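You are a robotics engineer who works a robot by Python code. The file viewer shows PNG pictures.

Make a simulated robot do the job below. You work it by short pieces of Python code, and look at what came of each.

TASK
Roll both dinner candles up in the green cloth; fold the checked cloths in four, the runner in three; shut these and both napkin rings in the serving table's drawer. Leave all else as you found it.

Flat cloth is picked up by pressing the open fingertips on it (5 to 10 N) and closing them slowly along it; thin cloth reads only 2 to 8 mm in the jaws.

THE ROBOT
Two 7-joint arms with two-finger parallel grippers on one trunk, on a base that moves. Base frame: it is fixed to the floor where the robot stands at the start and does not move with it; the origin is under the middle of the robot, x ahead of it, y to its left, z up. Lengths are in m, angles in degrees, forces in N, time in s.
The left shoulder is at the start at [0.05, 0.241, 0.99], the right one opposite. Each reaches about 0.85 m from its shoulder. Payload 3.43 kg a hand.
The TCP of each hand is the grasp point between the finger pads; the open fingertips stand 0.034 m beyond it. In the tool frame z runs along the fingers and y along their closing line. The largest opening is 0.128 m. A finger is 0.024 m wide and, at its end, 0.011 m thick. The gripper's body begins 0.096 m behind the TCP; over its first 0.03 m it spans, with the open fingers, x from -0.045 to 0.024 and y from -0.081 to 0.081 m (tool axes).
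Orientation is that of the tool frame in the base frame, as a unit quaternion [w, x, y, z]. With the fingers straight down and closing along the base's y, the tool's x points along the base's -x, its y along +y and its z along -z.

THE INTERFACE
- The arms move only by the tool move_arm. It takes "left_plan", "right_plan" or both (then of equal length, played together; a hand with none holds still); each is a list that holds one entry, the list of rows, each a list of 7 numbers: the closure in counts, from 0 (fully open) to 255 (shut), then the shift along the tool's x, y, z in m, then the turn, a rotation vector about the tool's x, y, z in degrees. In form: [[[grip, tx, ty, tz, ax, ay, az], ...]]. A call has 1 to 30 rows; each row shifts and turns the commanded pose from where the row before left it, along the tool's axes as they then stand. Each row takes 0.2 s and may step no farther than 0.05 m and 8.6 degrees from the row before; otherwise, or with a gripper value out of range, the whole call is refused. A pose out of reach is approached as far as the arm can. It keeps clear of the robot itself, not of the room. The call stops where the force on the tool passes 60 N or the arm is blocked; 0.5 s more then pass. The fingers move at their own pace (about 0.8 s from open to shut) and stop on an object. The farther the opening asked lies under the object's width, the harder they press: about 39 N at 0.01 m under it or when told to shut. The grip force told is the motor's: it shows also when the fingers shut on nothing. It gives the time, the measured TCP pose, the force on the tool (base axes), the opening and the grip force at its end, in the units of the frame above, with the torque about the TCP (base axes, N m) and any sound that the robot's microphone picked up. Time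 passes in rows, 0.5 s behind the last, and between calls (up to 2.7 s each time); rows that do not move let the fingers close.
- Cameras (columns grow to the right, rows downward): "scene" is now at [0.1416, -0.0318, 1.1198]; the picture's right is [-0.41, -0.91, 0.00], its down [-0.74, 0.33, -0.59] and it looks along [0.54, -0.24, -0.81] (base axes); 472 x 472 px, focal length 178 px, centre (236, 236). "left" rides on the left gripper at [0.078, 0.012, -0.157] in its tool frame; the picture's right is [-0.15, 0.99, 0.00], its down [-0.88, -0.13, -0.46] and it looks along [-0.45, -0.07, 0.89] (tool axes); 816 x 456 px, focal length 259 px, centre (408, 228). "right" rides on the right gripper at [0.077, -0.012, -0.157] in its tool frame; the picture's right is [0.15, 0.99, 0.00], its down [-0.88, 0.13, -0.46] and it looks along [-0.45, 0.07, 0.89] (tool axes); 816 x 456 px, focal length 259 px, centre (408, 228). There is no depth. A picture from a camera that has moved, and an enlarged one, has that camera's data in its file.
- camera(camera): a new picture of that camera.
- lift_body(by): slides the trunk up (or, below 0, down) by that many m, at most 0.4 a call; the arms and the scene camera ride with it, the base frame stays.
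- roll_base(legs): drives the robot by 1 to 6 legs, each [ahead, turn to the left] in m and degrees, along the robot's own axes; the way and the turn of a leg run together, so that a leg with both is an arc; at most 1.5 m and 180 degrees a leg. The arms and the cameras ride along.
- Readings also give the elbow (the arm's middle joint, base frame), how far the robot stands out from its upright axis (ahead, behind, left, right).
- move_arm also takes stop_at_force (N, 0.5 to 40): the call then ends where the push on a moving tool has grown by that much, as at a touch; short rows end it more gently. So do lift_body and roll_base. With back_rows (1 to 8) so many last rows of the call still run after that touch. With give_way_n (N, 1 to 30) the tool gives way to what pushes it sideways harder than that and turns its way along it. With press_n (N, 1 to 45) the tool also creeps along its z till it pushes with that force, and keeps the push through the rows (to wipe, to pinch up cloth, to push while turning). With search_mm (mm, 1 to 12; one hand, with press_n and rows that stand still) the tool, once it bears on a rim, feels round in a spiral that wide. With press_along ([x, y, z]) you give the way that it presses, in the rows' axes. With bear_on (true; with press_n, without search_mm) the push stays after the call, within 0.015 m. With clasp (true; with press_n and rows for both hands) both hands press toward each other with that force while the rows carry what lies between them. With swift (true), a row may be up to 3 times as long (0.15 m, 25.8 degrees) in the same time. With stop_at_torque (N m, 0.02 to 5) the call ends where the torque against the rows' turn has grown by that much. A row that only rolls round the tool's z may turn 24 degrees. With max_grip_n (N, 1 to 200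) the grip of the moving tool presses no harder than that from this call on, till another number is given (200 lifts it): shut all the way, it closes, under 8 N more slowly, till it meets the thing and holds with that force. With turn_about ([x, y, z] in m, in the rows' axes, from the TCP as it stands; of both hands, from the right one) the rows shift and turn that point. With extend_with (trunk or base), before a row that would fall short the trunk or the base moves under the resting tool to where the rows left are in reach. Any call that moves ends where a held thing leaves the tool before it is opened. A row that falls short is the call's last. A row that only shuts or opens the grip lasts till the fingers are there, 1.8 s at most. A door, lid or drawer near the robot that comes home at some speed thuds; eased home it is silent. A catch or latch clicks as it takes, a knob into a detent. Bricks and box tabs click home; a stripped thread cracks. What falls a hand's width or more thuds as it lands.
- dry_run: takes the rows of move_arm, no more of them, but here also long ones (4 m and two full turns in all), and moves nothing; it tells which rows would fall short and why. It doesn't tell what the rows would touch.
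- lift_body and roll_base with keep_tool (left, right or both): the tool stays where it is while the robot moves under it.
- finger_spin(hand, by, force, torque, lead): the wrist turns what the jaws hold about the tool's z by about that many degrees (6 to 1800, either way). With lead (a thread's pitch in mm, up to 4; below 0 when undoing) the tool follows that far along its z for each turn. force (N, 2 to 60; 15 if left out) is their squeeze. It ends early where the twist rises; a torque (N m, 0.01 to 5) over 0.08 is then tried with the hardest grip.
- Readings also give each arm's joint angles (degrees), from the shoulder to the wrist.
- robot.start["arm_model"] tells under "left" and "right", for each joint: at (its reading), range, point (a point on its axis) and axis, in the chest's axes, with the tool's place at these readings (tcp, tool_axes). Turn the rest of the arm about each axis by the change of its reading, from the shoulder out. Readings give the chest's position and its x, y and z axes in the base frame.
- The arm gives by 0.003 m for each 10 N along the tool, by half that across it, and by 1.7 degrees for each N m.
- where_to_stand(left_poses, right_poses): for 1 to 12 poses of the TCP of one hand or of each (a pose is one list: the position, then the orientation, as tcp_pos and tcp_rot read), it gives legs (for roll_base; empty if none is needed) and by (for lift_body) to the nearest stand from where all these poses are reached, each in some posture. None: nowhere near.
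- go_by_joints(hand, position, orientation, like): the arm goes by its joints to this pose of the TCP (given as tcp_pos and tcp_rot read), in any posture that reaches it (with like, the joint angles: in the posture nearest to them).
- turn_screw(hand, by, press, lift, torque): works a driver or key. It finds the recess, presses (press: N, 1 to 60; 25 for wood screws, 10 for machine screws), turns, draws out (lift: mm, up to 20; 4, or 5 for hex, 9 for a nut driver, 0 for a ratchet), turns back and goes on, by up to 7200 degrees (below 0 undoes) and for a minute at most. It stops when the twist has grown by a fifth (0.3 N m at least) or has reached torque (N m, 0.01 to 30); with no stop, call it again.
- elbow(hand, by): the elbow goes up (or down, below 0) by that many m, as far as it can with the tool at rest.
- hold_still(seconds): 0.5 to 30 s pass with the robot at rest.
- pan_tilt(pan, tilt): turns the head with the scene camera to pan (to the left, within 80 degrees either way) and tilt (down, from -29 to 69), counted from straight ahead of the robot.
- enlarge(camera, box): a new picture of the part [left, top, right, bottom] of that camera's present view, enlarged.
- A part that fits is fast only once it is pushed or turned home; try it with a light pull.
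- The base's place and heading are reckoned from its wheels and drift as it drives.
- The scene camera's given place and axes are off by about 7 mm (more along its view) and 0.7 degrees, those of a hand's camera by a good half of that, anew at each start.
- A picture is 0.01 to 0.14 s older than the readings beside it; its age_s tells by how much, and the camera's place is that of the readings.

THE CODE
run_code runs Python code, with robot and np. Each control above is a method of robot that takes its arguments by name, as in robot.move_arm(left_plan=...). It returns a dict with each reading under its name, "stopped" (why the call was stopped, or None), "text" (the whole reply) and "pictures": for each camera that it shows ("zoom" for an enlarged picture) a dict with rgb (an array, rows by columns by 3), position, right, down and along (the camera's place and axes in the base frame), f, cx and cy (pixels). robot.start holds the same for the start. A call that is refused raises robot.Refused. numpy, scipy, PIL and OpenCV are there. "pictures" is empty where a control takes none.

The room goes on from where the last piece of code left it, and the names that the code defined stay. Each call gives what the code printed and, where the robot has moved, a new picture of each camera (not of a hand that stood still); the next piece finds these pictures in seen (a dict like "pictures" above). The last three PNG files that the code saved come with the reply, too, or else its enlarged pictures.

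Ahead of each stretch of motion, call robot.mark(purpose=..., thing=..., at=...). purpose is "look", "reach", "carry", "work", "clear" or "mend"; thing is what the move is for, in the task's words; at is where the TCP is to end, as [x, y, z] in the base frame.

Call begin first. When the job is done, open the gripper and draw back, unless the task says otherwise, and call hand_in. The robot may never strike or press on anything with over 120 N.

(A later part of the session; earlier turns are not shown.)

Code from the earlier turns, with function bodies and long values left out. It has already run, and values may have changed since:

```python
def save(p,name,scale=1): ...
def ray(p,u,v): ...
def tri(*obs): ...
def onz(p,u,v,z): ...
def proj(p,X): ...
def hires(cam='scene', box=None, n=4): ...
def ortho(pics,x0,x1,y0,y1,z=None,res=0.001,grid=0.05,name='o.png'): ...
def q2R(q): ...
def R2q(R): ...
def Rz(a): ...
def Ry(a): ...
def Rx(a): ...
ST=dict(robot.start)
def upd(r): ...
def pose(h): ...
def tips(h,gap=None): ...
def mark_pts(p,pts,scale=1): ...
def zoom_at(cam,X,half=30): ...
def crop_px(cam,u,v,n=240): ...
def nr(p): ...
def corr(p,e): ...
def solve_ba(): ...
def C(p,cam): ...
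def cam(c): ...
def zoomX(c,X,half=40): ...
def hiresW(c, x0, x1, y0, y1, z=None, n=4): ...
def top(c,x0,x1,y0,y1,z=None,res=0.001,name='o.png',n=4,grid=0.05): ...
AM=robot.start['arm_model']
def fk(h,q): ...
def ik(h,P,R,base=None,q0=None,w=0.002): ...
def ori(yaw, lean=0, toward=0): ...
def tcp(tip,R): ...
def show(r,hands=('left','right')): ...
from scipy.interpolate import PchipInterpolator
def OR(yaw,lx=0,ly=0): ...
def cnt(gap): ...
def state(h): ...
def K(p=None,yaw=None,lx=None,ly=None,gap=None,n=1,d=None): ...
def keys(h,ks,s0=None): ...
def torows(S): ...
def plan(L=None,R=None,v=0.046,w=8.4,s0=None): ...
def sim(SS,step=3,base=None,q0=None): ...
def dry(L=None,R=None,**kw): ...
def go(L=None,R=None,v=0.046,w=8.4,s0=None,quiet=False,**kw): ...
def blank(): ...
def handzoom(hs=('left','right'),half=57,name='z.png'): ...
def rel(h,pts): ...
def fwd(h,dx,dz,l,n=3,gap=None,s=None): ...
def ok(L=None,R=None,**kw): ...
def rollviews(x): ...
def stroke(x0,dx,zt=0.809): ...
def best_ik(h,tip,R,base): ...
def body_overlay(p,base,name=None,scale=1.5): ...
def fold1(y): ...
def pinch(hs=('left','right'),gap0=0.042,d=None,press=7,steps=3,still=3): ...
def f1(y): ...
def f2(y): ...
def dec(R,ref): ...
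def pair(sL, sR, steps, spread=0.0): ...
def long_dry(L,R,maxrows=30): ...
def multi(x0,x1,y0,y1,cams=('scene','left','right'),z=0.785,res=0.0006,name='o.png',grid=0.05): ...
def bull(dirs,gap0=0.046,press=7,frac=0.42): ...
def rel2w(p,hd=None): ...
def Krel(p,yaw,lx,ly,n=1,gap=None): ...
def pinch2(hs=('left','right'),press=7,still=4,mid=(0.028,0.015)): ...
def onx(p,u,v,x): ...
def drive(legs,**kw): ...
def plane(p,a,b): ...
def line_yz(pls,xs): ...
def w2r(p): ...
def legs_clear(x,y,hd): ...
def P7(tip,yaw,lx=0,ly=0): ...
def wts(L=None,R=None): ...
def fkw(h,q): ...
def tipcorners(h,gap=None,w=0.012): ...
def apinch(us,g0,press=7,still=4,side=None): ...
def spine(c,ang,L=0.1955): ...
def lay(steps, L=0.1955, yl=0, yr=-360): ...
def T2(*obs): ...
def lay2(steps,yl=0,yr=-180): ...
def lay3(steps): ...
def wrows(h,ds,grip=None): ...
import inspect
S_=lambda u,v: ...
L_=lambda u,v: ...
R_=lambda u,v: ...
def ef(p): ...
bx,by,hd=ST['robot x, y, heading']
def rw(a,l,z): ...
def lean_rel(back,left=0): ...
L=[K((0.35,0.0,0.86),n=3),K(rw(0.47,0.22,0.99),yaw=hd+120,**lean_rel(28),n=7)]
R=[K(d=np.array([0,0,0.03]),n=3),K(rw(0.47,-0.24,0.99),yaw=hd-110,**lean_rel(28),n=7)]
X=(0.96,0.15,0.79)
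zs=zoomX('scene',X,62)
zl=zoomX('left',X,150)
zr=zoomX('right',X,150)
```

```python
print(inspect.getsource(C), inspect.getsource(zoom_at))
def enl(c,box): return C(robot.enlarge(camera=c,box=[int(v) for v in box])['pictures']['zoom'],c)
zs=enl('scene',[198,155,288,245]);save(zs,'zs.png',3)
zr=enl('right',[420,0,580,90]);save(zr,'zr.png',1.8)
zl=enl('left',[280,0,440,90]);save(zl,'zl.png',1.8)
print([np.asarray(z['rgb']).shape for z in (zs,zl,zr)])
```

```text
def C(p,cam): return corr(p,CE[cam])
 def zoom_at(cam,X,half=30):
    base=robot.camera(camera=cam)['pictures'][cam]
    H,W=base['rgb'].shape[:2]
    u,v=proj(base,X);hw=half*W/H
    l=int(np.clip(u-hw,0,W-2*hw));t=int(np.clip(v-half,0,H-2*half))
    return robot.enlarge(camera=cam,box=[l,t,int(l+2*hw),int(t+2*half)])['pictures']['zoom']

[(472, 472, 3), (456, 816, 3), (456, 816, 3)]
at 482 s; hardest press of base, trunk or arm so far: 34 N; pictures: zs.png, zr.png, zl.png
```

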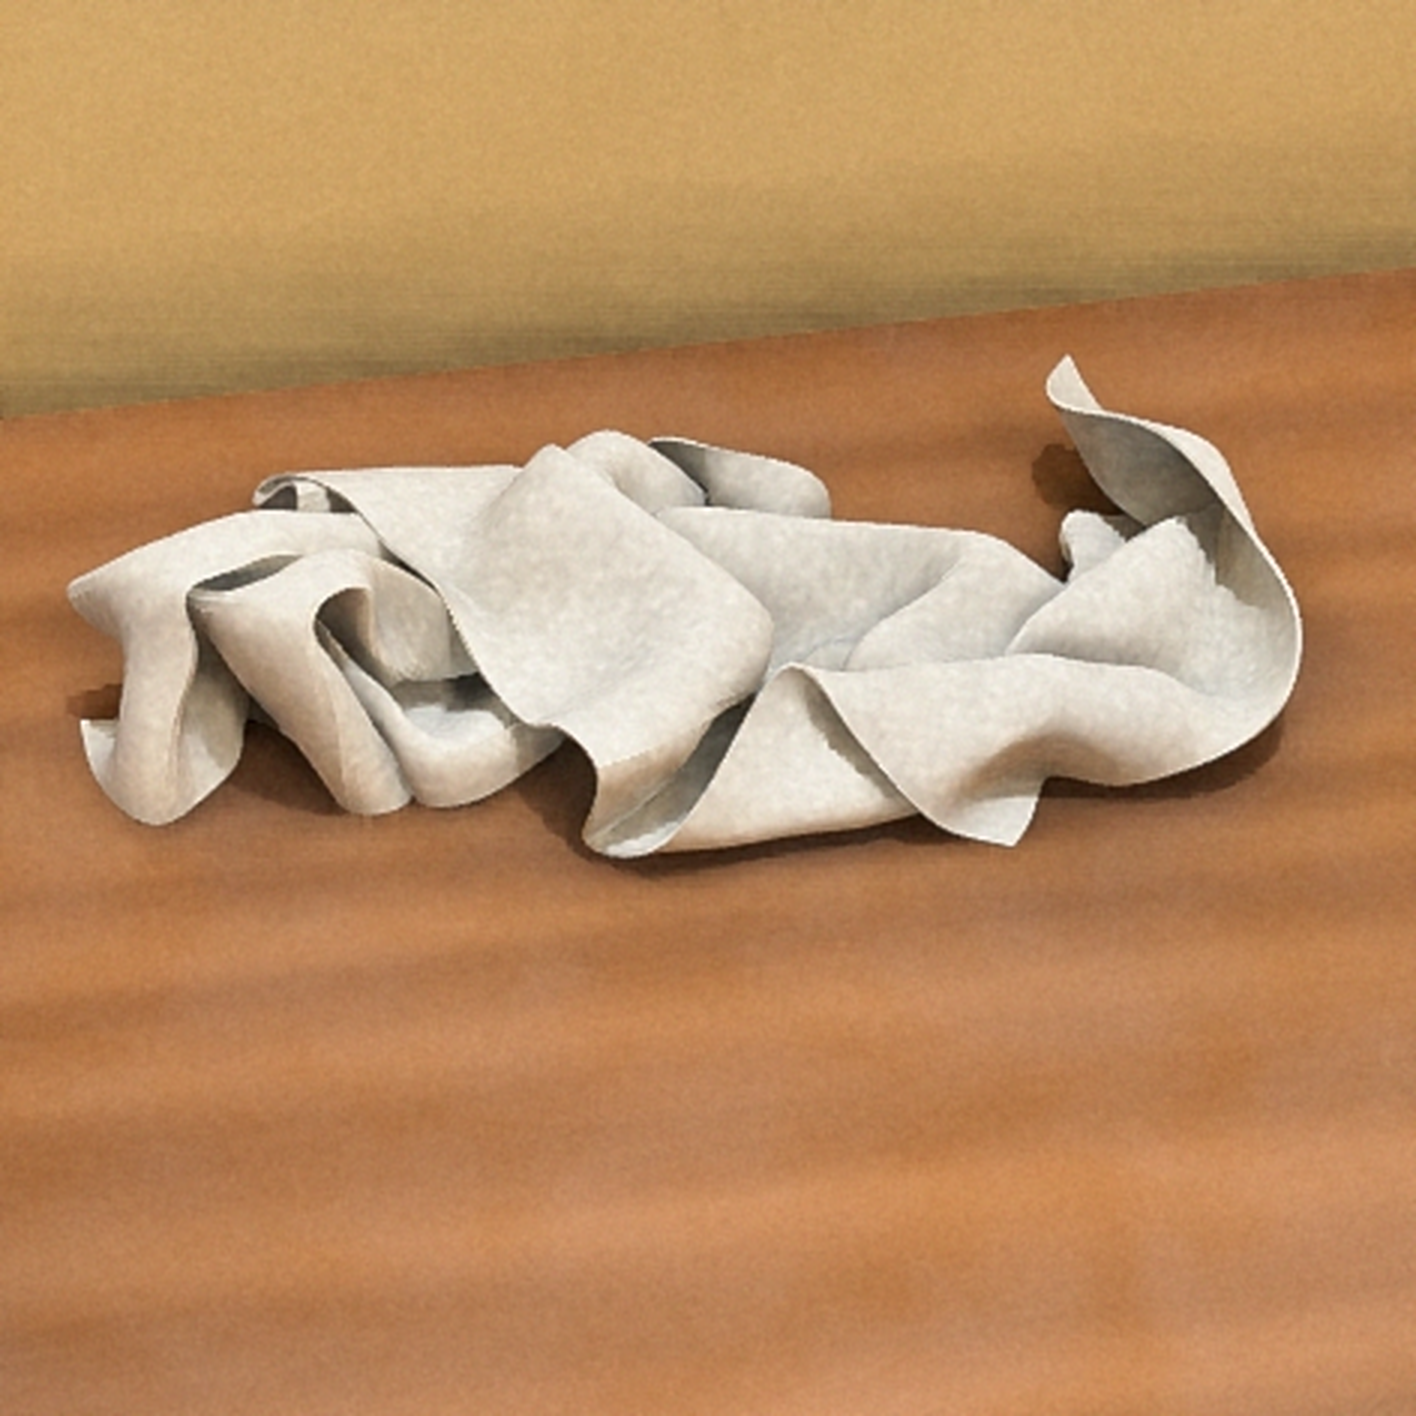

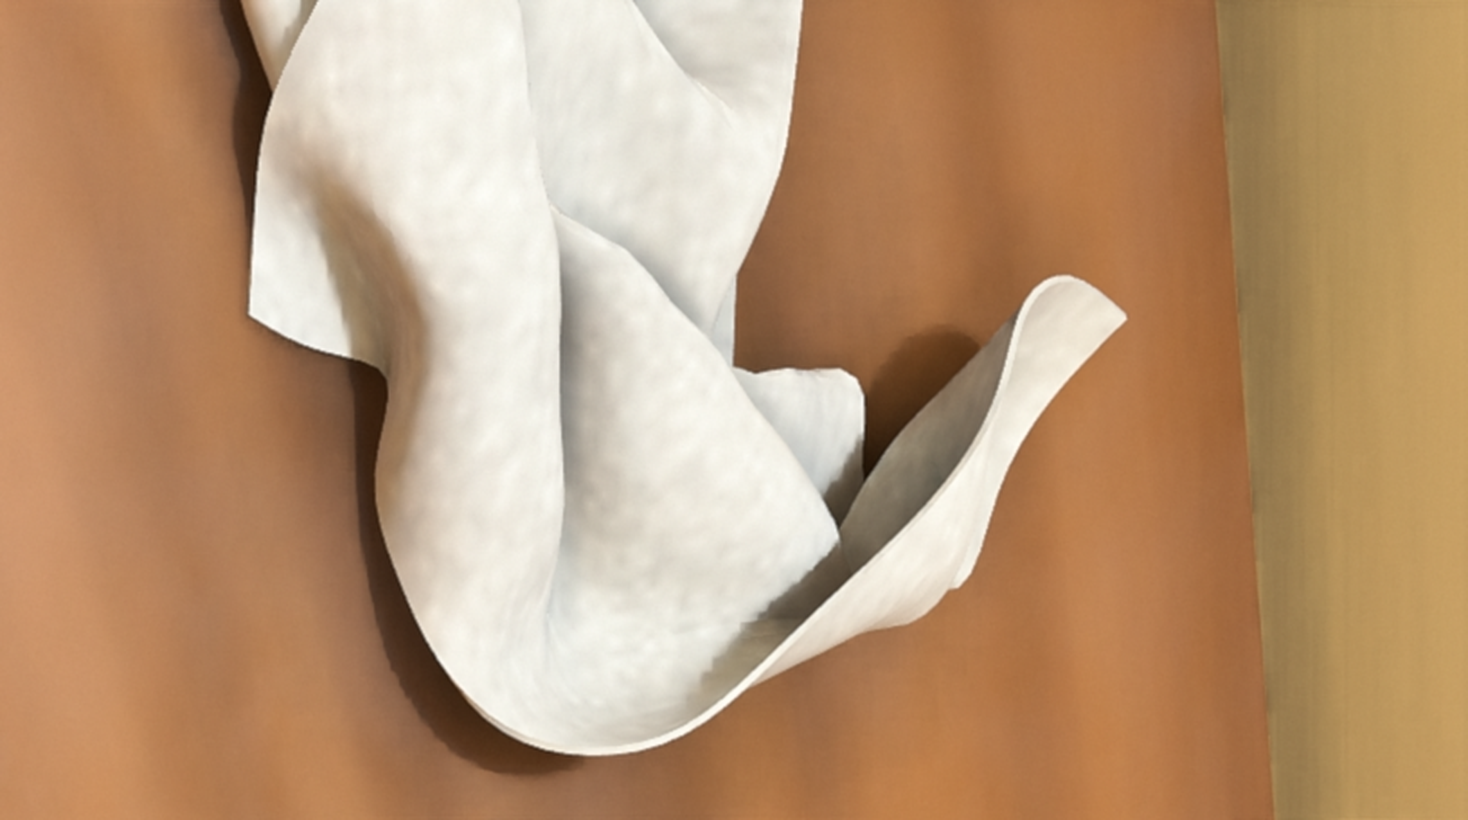

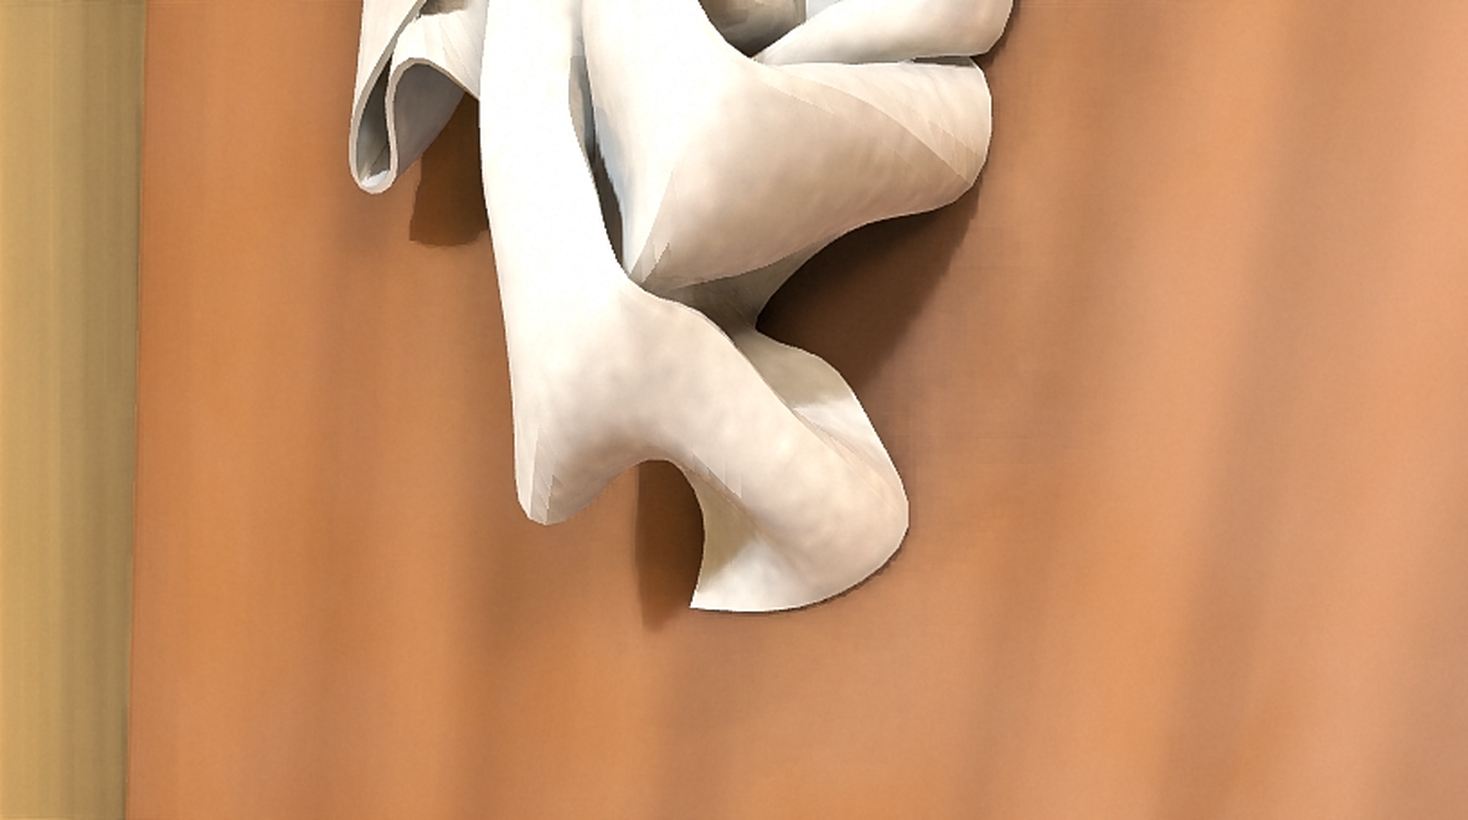

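```python
S_=lambda u,v:(zs,u/3,v/3);L_=lambda u,v:(zl,u/1.8,v/1.8);R_=lambda u,v:(zr,u/1.8,v/1.8)
print('A',T2(S_(1067,354),R_(1127,318)))
print('B',T2(S_(1015,847),R_(248,314)))
print('Cc',T2(S_(80,720),L_(690,607)))
print('pk',T2(S_(1180,517),R_(838,540)))
def curve(pa,ca,pb,cb,sa,sb,n=14):
    # match polyline ca (picture pa) to polyline cb (picture pb) by ray distance
    ca=np.array(ca,float);cb=np.array(cb,float)
    def dens(c,m):
        s=np.r_[0,np.cumsum(np.linalg.norm(np.diff(c,axis=0),axis=1))];t=np.linspace(0,s[-1],m)
        return PchipInterpolator(s,c,axis=0)(t)
    A=dens(ca,60);B=dens(cb,200)
    D=np.zeros((60,200));P=np.zeros((60,200,3))
    for i,a in enumerate(A):
        o1,d1=ray(pa,a[0]/sa,a[1]/sa)
        for j,b in enumerate(B):
            o2,d2=ray(pb,b[0]/sb,b[1]/sb);nn=np.cross(d1,d2);n2=nn@nn;w=o2-o1
            t1=np.cross(w,d2)@nn/n2;t2=np.cross(w,d1)@nn/n2
            P[i,j]=(o1+t1*d1+o2+t2*d2)/2;D[i,j]=abs(w@nn)/np.sqrt(n2)
    Cc=np.full(D.shape,1e9);bk=np.zeros(D.shape,int);Cc[0,0]=0
    for i in range(1,60):
        for j in range(200):
            ks=np.arange(max(0,j-14),j+1);cost=Cc[i-1,ks]+D[i,j]**2+0.3*np.sum((P[i-1,ks]-P[i,j])**2,1)
            k=np.argmin(cost);Cc[i,j]=cost[k];bk[i,j]=ks[k]
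    j=199;out=[]
    for i in range(59,-1,-1): out.append(P[i,j]);j=bk[i,j]
    return np.array(out[::-1])
E=curve(zs,[(1015,847),(1030,820),(1047,778),(1120,785),(1200,768),(1260,735),(1293,685),(1301,635),(1285,585),(1245,528),(1205,480),(1160,438),(1110,416),(1060,406),(1046,388),(1067,354)],
 zr,[(248,314),(310,346),(378,368),(386,405),(375,490),(400,590),(450,680),(520,736),(610,753),(700,720),(770,662),(860,570),(950,475),(995,405),(1018,320),(1050,279),(1085,281),(1127,318)],3,1.8)
print(E[::4].round(3),E[-1].round(3),np.linalg.norm(np.diff(E,axis=0),axis=1).sum())
print('wall', [onz(*S_(u,v),0.779).round(3) for u,v in((0,418),(1400,270))],[onz(*R_(u,v),0.779).round(3) for u,v in((1217,0),(1275,815))])
print('B side', [onz(*S_(u,v),0.782).round(3) for u,v in((1015,847),(950,830),(920,812))],[onz(*R_(u,v),0.782).round(3) for u,v in((248,314),(310,346),(378,368),(252,240),(258,170))])
```

```text
A ([1.0378, 0.0246, 0.8074], 0.0007)
B ([0.8783, 0.0847, 0.7784], 0.0004)
Cc ([0.9771, 0.3112, 0.7745], 0.0012)
pk ([0.9676, 0.0147, 0.8025], 0.0005)
[[8.780e-01 8.500e-02 7.780e-01]
 [8.950e-01 7.300e-02 7.800e-01]
 [8.960e-01 6.300e-02 7.820e-01]
 [8.890e-01 4.900e-02 7.840e-01]
 [8.880e-01 3.600e-02 7.860e-01]
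 [8.890e-01 2.300e-02 7.910e-01]
 [8.990e-01 1.000e-02 7.940e-01]
 [9.110e-01 2.000e-03 8.000e-01]
 [9.240e-01 1.000e-03 8.070e-01]
 [9.370e-01 5.000e-03 8.130e-01]
 [9.500e-01 1.000e-02 8.180e-01]
 [9.660e-01 1.600e-02 8.210e-01]
 [9.830e-01 2.200e-02 8.200e-01]
 [9.970e-01 3.100e-02 8.170e-01]
 [1.023e+00 3.500e-02 8.070e-01]] [1.038 0.025 0.807] 0.2570055054668147
wall [array([1.11 , 0.321, 0.779]), array([ 1.102, -0.106,  0.779])] [array([1.104, 0.061, 0.779]), array([ 1.103, -0.084,  0.779])]
B side [array([0.875, 0.086, 0.782]), array([0.884, 0.1  , 0.782]), array([0.892, 0.106, 0.782])] [array([0.875, 0.084, 0.782]), array([0.885, 0.077, 0.782]), array([0.897, 0.07 , 0.782]), array([0.879, 0.093, 0.782]), array([0.884, 0.101, 0.782])]
at 482 s; hardest press of base, trunk or arm so far: 34 N; pictures: none, as the robot has not moved
```

```python
z2=enl('scene',[256,170,286,200]);save(z2,'zs2.png',2.4)
z3=enl('right',[498,22,562,58]);save(z3,'zr2.png',1.6)
print(np.round(zs['position'],3),np.round(zr['position'],3))
def epi(pa,ua,va,pb,cb,sb):
    o1,d1=ray(pa,ua,va);cb=np.array(cb,float);s=np.r_[0,np.cumsum(np.linalg.norm(np.diff(cb,axis=0),axis=1))]
    B=PchipInterpolator(s,cb,axis=0)(np.linspace(0,s[-1],300));best=None
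    for b in B:
        x,res=tri((pa,ua,va),(pb,b[0]/sb,b[1]/sb))
        o2,d2=ray(pb,b[0]/sb,b[1]/sb);nn=np.cross(d1,d2);e=abs((o2-o1)@nn)/np.linalg.norm(nn)
        if best is None or e<best[0]: best=(e,x,b.round())
    return best
le=[(1127,318),(1070,385),(1020,445),(995,495),(975,570),(960,587)]
for u,v in((1067,354),(1085,385),(1100,408),(1160,422),(1215,450)):
    print((u,v),epi(zs,u/3,v/3,zr,le,1.8))
dk=[(1010,320),(950,372),(900,420),(860,480),(840,540)]
for u,v in((1060,410),(1085,460),(1110,500),(1145,525)):
    print('dark',(u,v),epi(zs,u/3,v/3,zr,dk,1.8))
print(E[-14:].round(3))
```

```text
[0.39  0.294 1.265] [0.59  0.081 1.159]
(1067, 354) (np.float64(0.001489471577110263), array([1.0378, 0.0246, 0.8074]), array([1127.,  318.]))
(1085, 385) (np.float64(3.967816786313004e-05), array([1.0349, 0.0193, 0.7995]), array([1085.,  367.]))
(1100, 408) (np.float64(6.777455570651567e-05), array([1.032 , 0.0149, 0.7933]), array([1048.,  410.]))
(1160, 422) (np.float64(3.168372999688363e-05), array([0.9957, 0.0128, 0.8131]), array([1004.,  473.]))
(1215, 450) (np.float64(5.038946021421192e-05), array([ 0.9896, -0.0019,  0.8065]), array([961., 586.]))
dark (1060, 410) (np.float64(0.0038964546862216964), array([1.0136, 0.0335, 0.8055]), array([1010.,  320.]))
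dark (1085, 460) (np.float64(1.2904015200354036e-05), array([1.0031, 0.0294, 0.7982]), array([949., 373.]))
dark (1110, 500) (np.float64(4.874085423864965e-05), array([0.9949, 0.0236, 0.7901]), array([885., 439.]))
dark (1145, 525) (np.float64(1.6369429286872748e-05), array([0.9887, 0.0147, 0.785 ]), array([847., 513.]))
[[0.974 0.019 0.821]
 [0.979 0.02  0.821]
 [0.983 0.022 0.82 ]
 [0.986 0.024 0.82 ]
 [0.99  0.026 0.819]
 [0.993 0.029 0.819]
 [0.997 0.031 0.817]
 [1.003 0.033 0.814]
 [1.008 0.035 0.812]
 [1.016 0.036 0.81 ]
 [1.023 0.035 0.807]
 [1.028 0.033 0.807]
 [1.034 0.03  0.807]
 [1.038 0.025 0.807]]
at 482 s; hardest press of base, trunk or arm so far: 34 N; pictures: zs2.png, zr2.png
```

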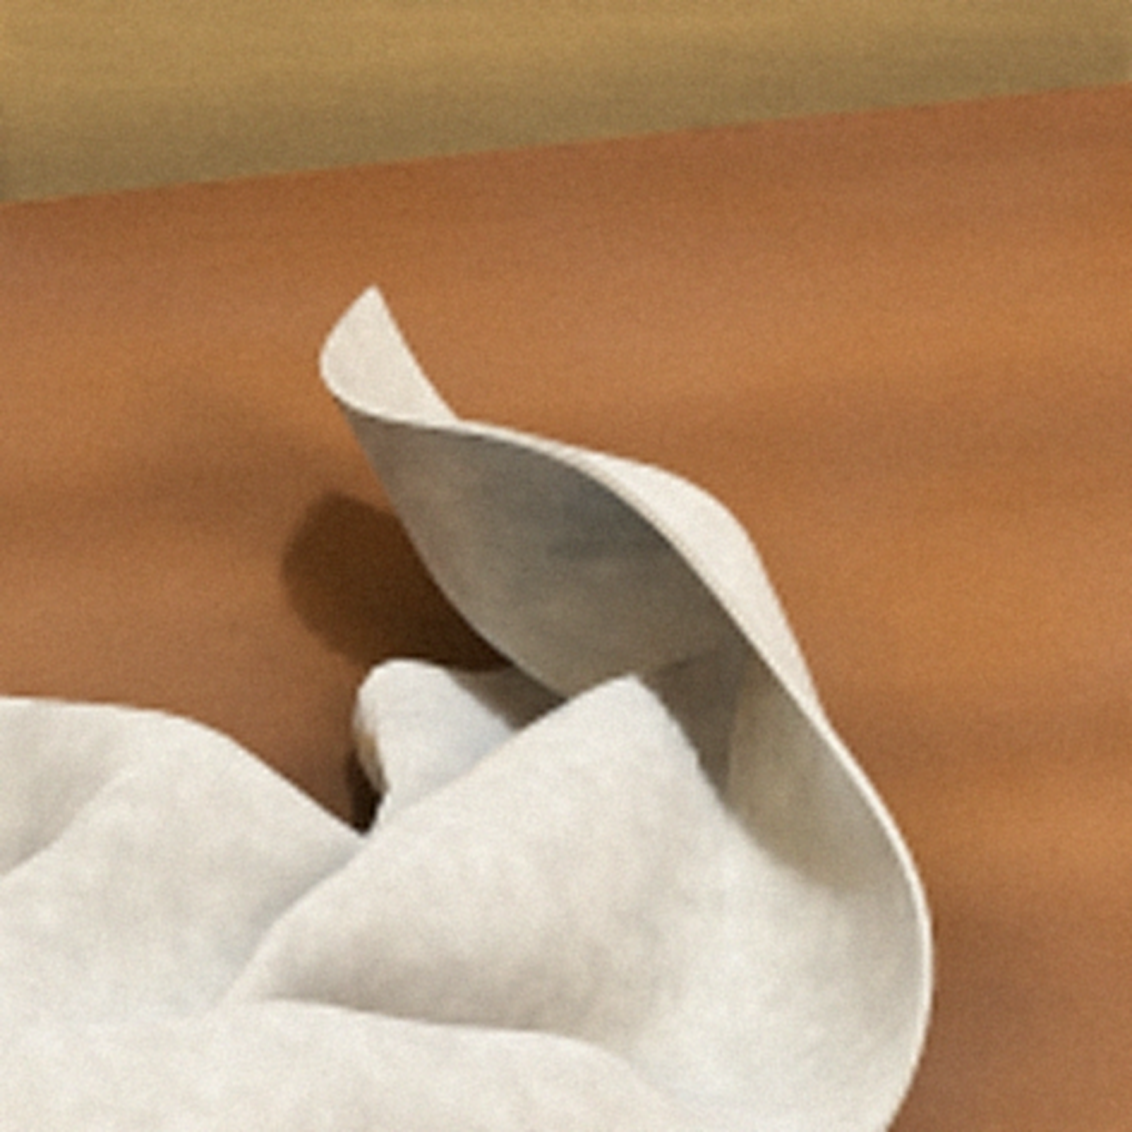

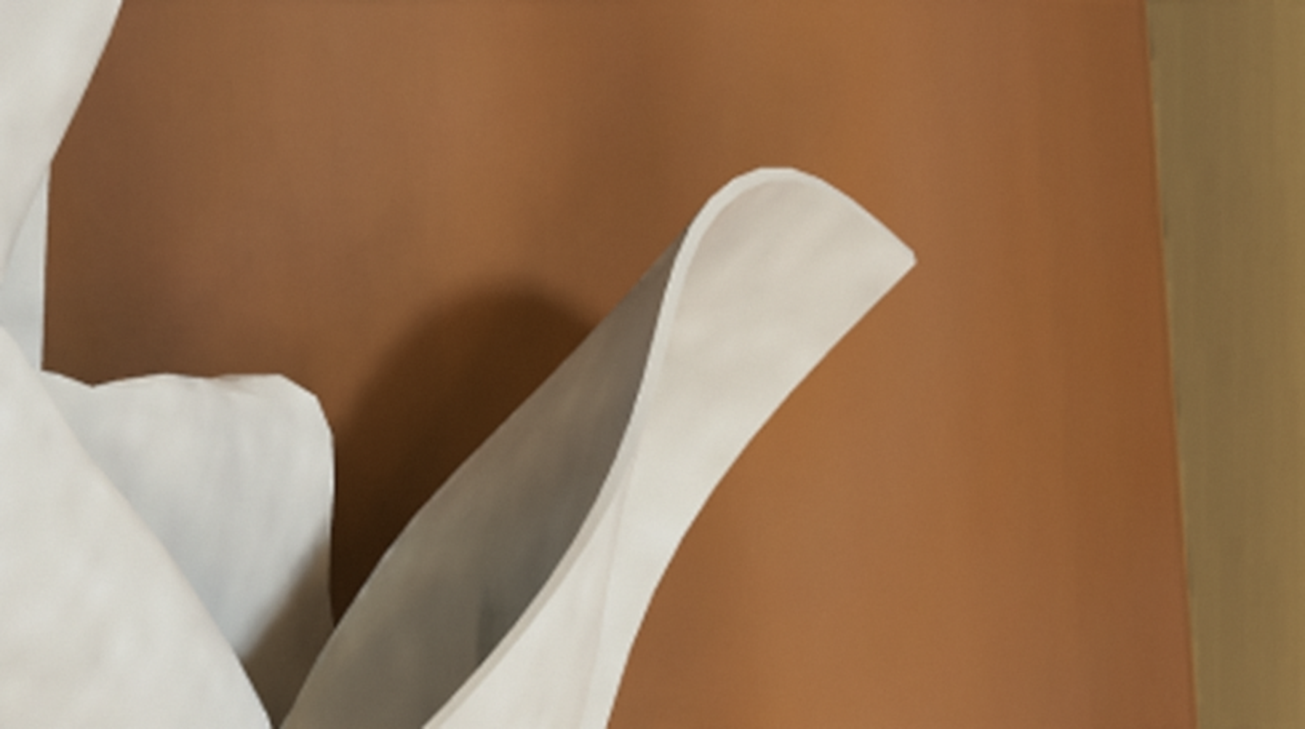

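```python
cp=ST['chest position']
def minlean(h,tip,yaw,dirv,base,q0=None):
    for ln in range(0,80,5):
        R=OR(yaw,ln*dirv[0],ln*dirv[1]);q,e,el=ik(h,tcp(tip,R),R,base,q0)
        if e<0.1: return ln,q.astype(int).tolist(),el.tolist()
    return None
for hd in(-12,0,10,20):
    for cz in(1.128,1.0):
        base=(cp[0],cp[1],hd,cz)
        print(hd,cz,'A',minlean('right',(1.03,0.028,0.793),-15,(-1,0),base,[90,20,-90,60,-90,60,-100]),'\n      B',minlean('left',(0.89,0.088,0.781),152,(-0.88,0.47),base,[90,20,-90,60,-90,60,50]))
print(AM['right']['range'])
```

```text
-12 1.128 A (50, [76, 4, -97, 21, -99, 24, -150], [0.53, 0.02, 1.05]) 
      B (30, [81, -15, -103, 31, -104, 53, 39], [0.6, 0.39, 1.08])
-12 1.0 A (45, [89, 7, -94, 29, -97, 43, -151], [0.54, -0.0, 1.0]) 
      B (25, [94, -21, -95, 19, -94, 69, 26], [0.59, 0.37, 1.02])
0 1.128 A (35, [81, 21, -96, 32, -96, 44, -149], [0.58, -0.01, 1.08]) 
      B (55, [73, -20, -108, 42, -150, 37, 75], [0.56, 0.44, 1.04])
0 1.0 A (30, [93, 16, -92, 22, -91, 62, -159], [0.59, 0.02, 1.01]) 
      B (45, [92, -21, -102, 44, -113, 49, 51], [0.57, 0.44, 1.01])
10 1.128 A (25, [82, 34, -94, 35, -92, 55, -152], [0.62, -0.01, 1.09]) 
      B None
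10 1.0 A (20, [95, 23, -91, 14, -90, 74, -164], [0.64, 0.05, 1.02]) 
      B None
20 1.128 A (15, [82, 43, -92, 29, -88, 67, -158], [0.66, 0.01, 1.1]) 
      B None
20 1.0 A (15, [97, 44, -93, 31, -91, 80, -157], [0.66, 0.01, 1.03]) 
      B None
[[-66.0, 170.0], [-23.0, 147.0], [-147.0, 147.0], [2.0, 144.0], [-164.0, 164.0], [-115.0, 115.0], [-172.0, 172.0]]
at 482 s; hardest press of base, trunk or arm so far: 34 N; pictures: none, as the robot has not moved
```

```python
robot.mark(purpose='reach',thing="runner's far corner",at=[1.0,0.028,0.88])
r=drive([[0,30]])
hd=ST['robot x, y, heading'][2]
G=np.array([1.024,0.025,0.790]);yawA=-30;lA=dict(lx=-19,ly=5)
dA=OR(yawA,lA['lx'],lA['ly'])[:,2]
R=[K(G-0.13*dA+np.array([-0.02,0.01,0]),yaw=yawA-12,lx=-22,ly=3,n=8),K(G-0.06*dA,yaw=yawA,gap=0.036,**lA,n=3)]
if ok(None,R+[K(G,n=3)]):
    go(None,R)
    X=(1.02,0.022,0.80)
    zs=zoomX('scene',X,15);zr=zoomX('right',X,60)
    save(zs,'zs.png',1.8);save(zr,'zr.png',1.4)
S_=lambda u,v:(zs,u/1.8,v/1.8);L_=lambda u,v:(zl,u/1.4,v/1.4);R_=lambda u,v:(zr,u/1.4,v/1.4)
```

```text
t 484.0 stopped: None
hardest press of base, trunk or arm so far: 34 N | stops so far: 1
[0.2445, 0.3287, 18.1] [0.2416, 0.3257, 1.1284] [0.5, 0.28, 0.55, 0.57]
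t 487.4 stopped: None
right tip [1.0049 0.0307 0.8461] z [ 0.33 -0.09 -0.94] F [0.0, -1.6, -1.0] gap 0.0374 gf 0.1 q [82, 52, -81, 57, -108, 74, -125]
right joints allow a turn about the tool's z of: [300.0, -40.0] | hardest press of base, trunk or arm so far: 34 N | stops so far: 1
  err right [ 0.5  0.6 -0.4  0.  -0.2  0. ] rows 12
at 487 s; hardest press of base, trunk or arm so far: 34 N; pictures: scene, right, left, zs.png, zr.png
```

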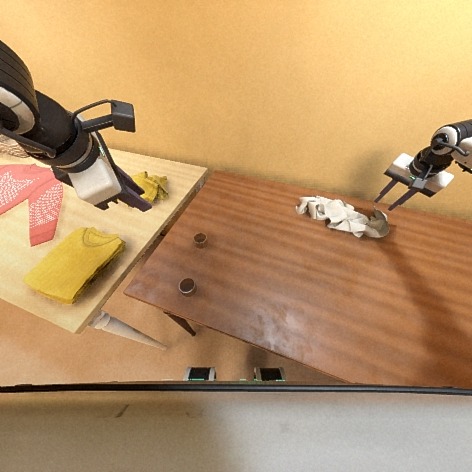

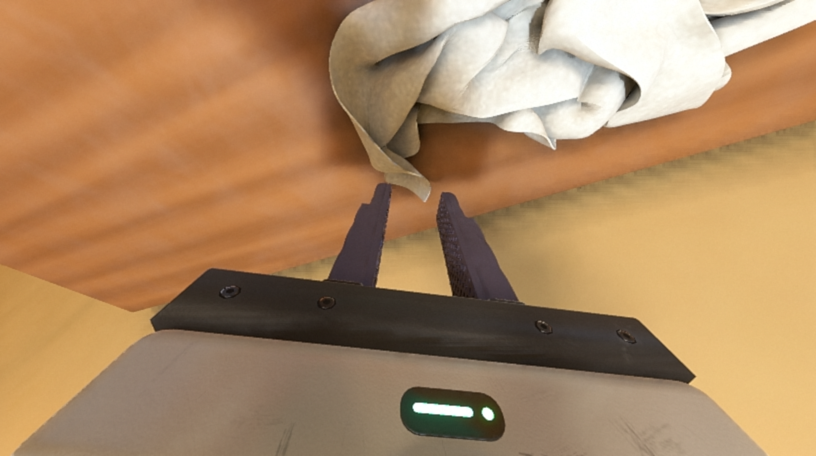

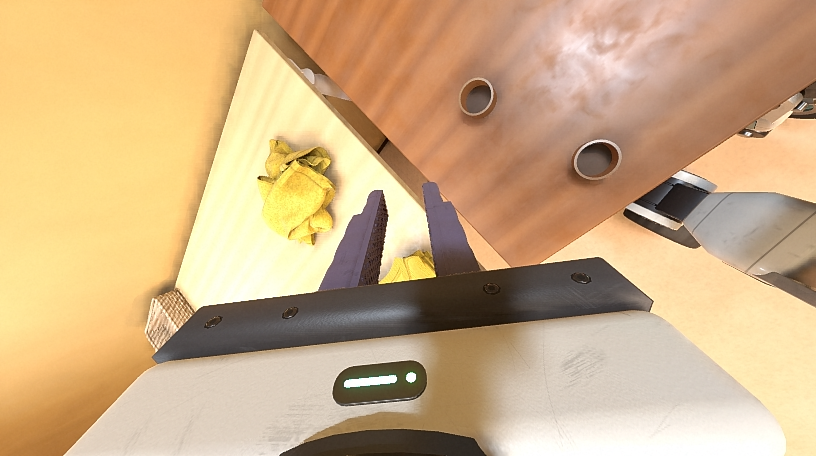

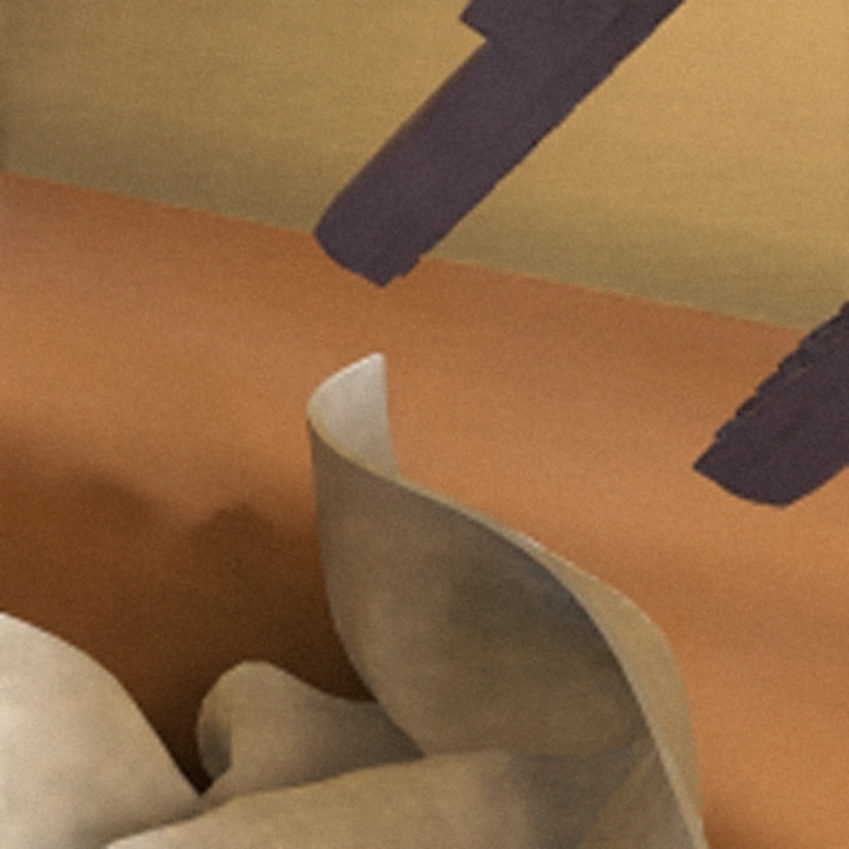

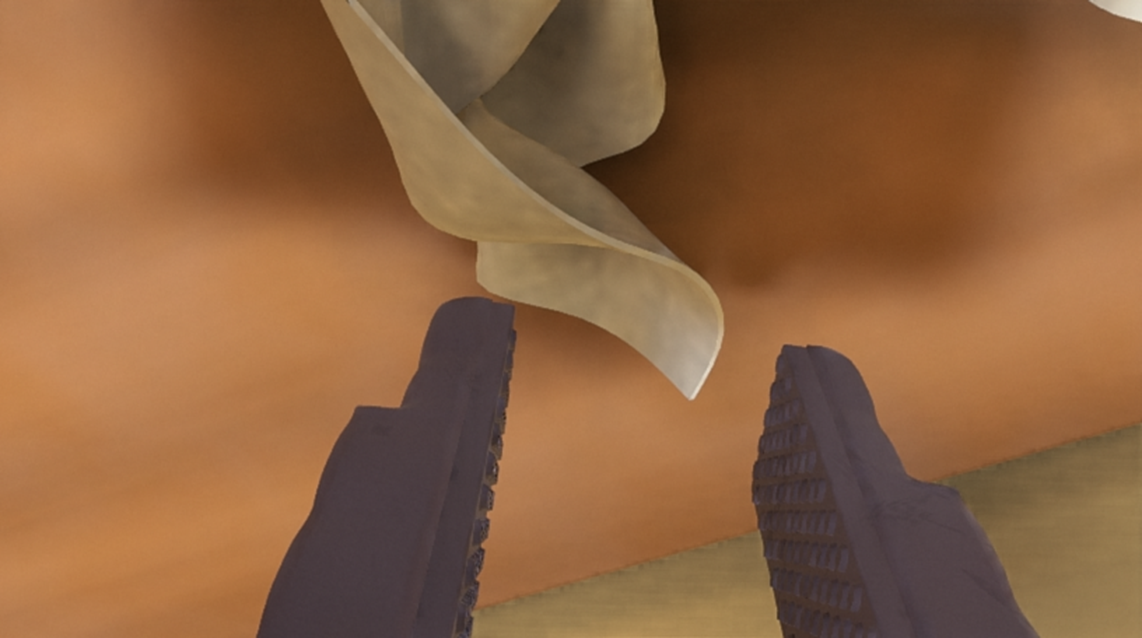

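```python
p,Rr=pose('right');tip=p+0.034*Rr[:,2]
def tf(x): return (Rr.T@(np.array(x)-tip)).round(4)
x,r_=T2(S_(379,353),R_(692,400));print('A',x,r_,tf(x))
E2=curve(zs,[(379,353),(335,376),(311,402),(312,430),(345,460),(400,482),(480,518),(550,568),(610,650),(660,755)],zr,[(692,400),(714,355),(722,318),(708,285),(670,262),(610,243),(550,208),(490,155),(440,100),(395,50)],1.8,1.4)
print(np.c_[E2[::5],[tf(e) for e in E2[::5]]].round(4))
le=[(692,400),(650,362),(600,327),(545,308),(490,294),(476,275),(477,243)]
for u,v in((383,390),(388,430),(400,478)):
    b=epi(zs,u/1.8,v/1.8,zr,le,1.4);print(b,tf(b[1]))
for u,v in le[3:]: x=onz(*R_(u,v),0.782);print(x.round(4),tf(x))
zl=enl('left',[440,60,640,190]);save(zl,'zl.png',1.4)
z4=enl('scene',[160,222,240,302]);save(z4,'z4.png',1.8)
z5=enl('right',[300,0,816,230]);save(z5,'z5.png',1.6)
```

```text
A [1.0429, 0.0297, 0.8059] 0.0 [-0.0181  0.0139  0.0504]
[[ 1.0429  0.0297  0.8059 -0.0181  0.0139  0.0504]
 [ 1.0354  0.0362  0.8059 -0.0089  0.0159  0.0473]
 [ 1.0239  0.041   0.807   0.0024  0.0147  0.0421]
 [ 1.0139  0.0398  0.8094  0.0092  0.009   0.0367]
 [ 1.0069  0.037   0.8128  0.0123  0.0035  0.0314]
 [ 1.0016  0.0335  0.8153  0.0141 -0.0019  0.0277]
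 [ 0.9965  0.0299  0.8171  0.0159 -0.0074  0.0246]
 [ 0.9902  0.0267  0.8187  0.0189 -0.0131  0.0213]
 [ 0.9843  0.0238  0.8192  0.0222 -0.0184  0.0191]
 [ 0.9776  0.0211  0.8189  0.0264 -0.0241  0.0174]
 [ 0.9711  0.0187  0.8182  0.0308 -0.0293  0.0162]
 [ 0.9645  0.0166  0.8172  0.0354 -0.0344  0.0151]]
(np.float64(7.090503927533534e-05), array([1.0411, 0.0271, 0.8016]), array([674., 382.])) [-0.0165  0.0104  0.054 ]
(np.float64(3.5366976364384226e-05), array([1.0395, 0.0238, 0.7966]), array([653., 364.])) [-0.0152  0.0063  0.0585]
(np.float64(5.2047760032524145e-05), array([1.0369, 0.0197, 0.7914]), array([626., 343.])) [-0.0134  0.001   0.0629]
[1.0299 0.006  0.782 ] [-0.0112 -0.0151  0.0706]
[ 1.0227 -0.0024  0.782 ] [-0.0095 -0.0259  0.069 ]
[ 1.0176 -0.003   0.782 ] [-0.0057 -0.0289  0.0674]
[1.0112e+00 3.0000e-04 7.8200e-01] [ 0.0011 -0.0292  0.065 ]
at 487 s; hardest press of base, trunk or arm so far: 34 N; pictures: zl.png, z4.png, z5.png
```

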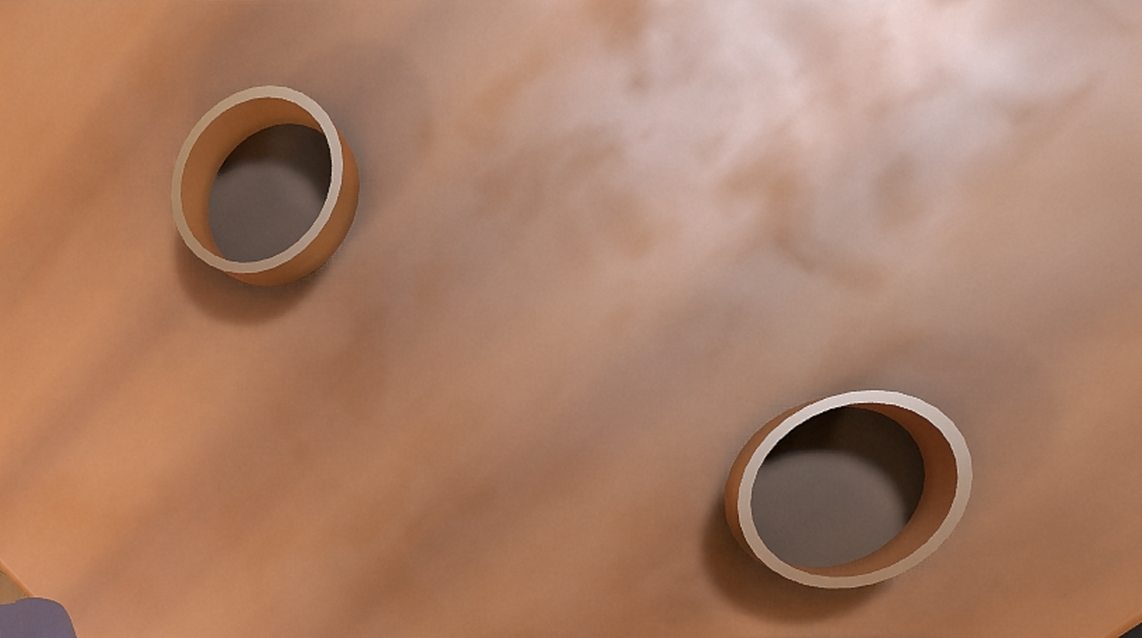

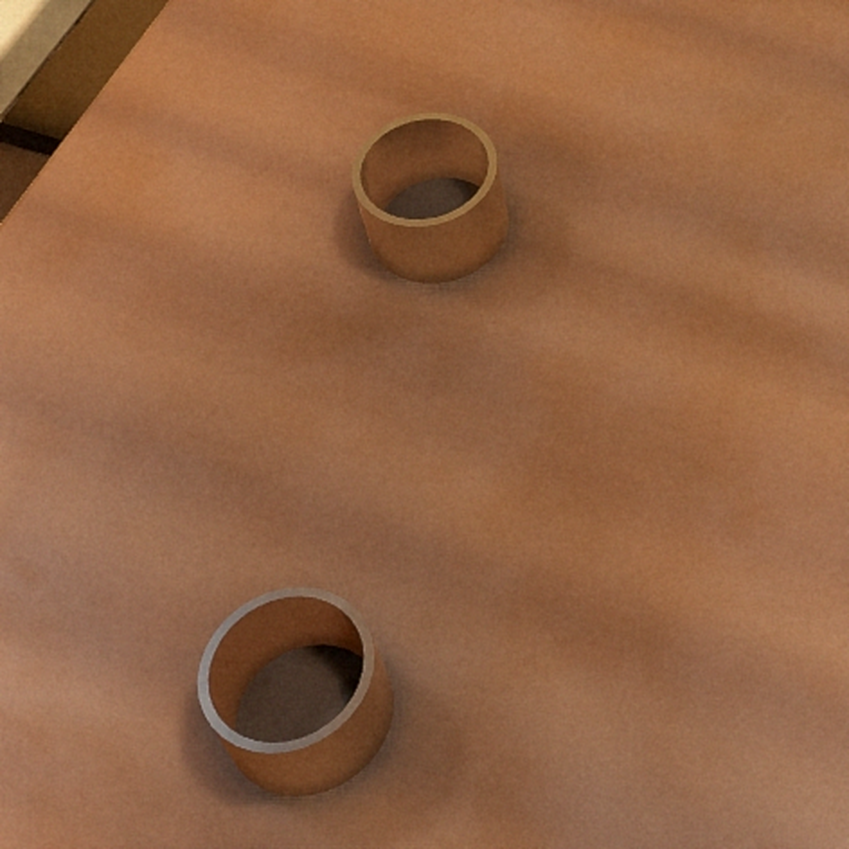

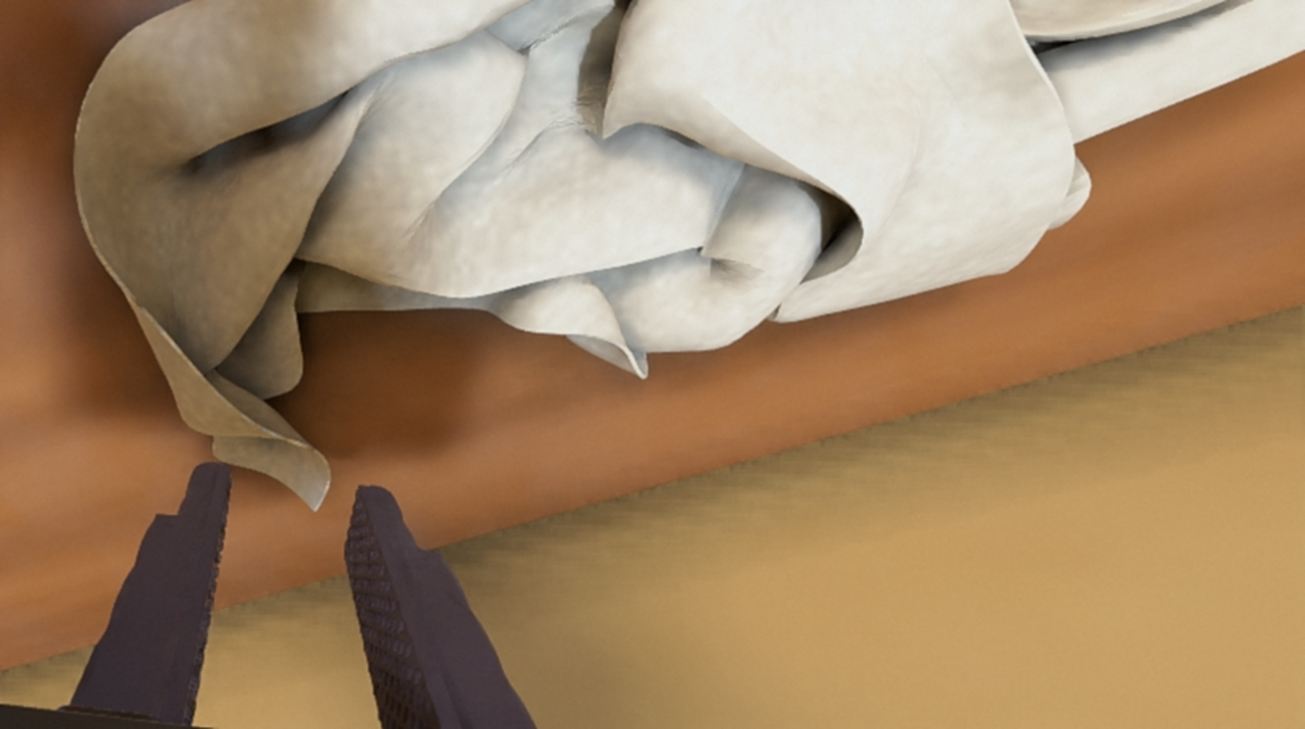

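```python
def ringfit(pa,pts,sa,z):
    P=np.array([onz(pa,u/sa,v/sa,z)[:2] for u,v in pts]);A=np.c_[2*P,np.ones(len(P))];s=np.linalg.lstsq(A,(P**2).sum(1),rcond=None)[0]
    return s[:2].round(4),round(2*np.sqrt(s[2]+s[0]**2+s[1]**2),4)
for z in(0.807,0.81,0.813):
    print(z,'far',ringfit(zl,[(270,85),(171,192),(243,273),(343,163)],1.4,z),ringfit(z4,[(435,113),(352,178),(412,227),(497,163)],1.8,z))
    print(z,'near',ringfit(zl,[(875,390),(738,505),(835,588),(972,472)],1.4,z),ringfit(z4,[(298,587),(198,685),(272,753),(374,652)],1.8,z))
G=tip+Rr@np.array([-0.007,0.003,0.064]);print(G)
R=[K(tip+Rr@np.array([-0.007,0.004,0.03]),n=2),K(G,n=3),K(gap=0.024,n=1),K(gap=0.013,n=1),K(gap=0.0,n=1),K(n=2)]
if ok(None,R):
    robot.mark(purpose='reach',thing="runner's far corner",at=[float(v) for v in tcp(G,Rr)])
    go(None,R)
    X=(1.02,0.022,0.80)
    zs=zoomX('scene',X,15);zr=zoomX('right',X,60)
    save(zs,'zs.png',1.8);save(zr,'zr.png',1.4)
```

```text
0.807 far (array([0.6826, 0.5981]), np.float64(0.0441)) (array([0.6842, 0.596 ]), np.float64(0.0439))
0.807 near (array([0.5265, 0.5611]), np.float64(0.0439)) (array([0.5282, 0.5592]), np.float64(0.0439))
0.81 far (array([0.6817, 0.598 ]), np.float64(0.0437)) (array([0.6823, 0.5946]), np.float64(0.0437))
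0.81 near (array([0.5269, 0.5613]), np.float64(0.0436)) (array([0.5273, 0.5579]), np.float64(0.0437))
0.813 far (array([0.6809, 0.598 ]), np.float64(0.0433)) (array([0.6803, 0.5931]), np.float64(0.0434))
0.813 near (array([0.5273, 0.5616]), np.float64(0.0432)) (array([0.5264, 0.5567]), np.float64(0.0434))
[1.03304533 0.02440997 0.78844875]
t 495.1 stopped: None
right tip [1.0327 0.0246 0.7887] z [ 0.33 -0.09 -0.94] F [0.3, -0.5, -0.7] gap 0.0022 gf 5.6 q [78, 43, -81, 38, -106, 66, -134]
right joints allow a turn about the tool's z of: [310.0, -40.0] | hardest press of base, trunk or arm so far: 34 N | stops so far: 1
  err right [-0.4  0.2  0.2 -0.1  0.1 -0. ] rows 10
at 495 s; hardest press of base, trunk or arm so far: 34 N; pictures: scene, right, zs.png, zr.png
```

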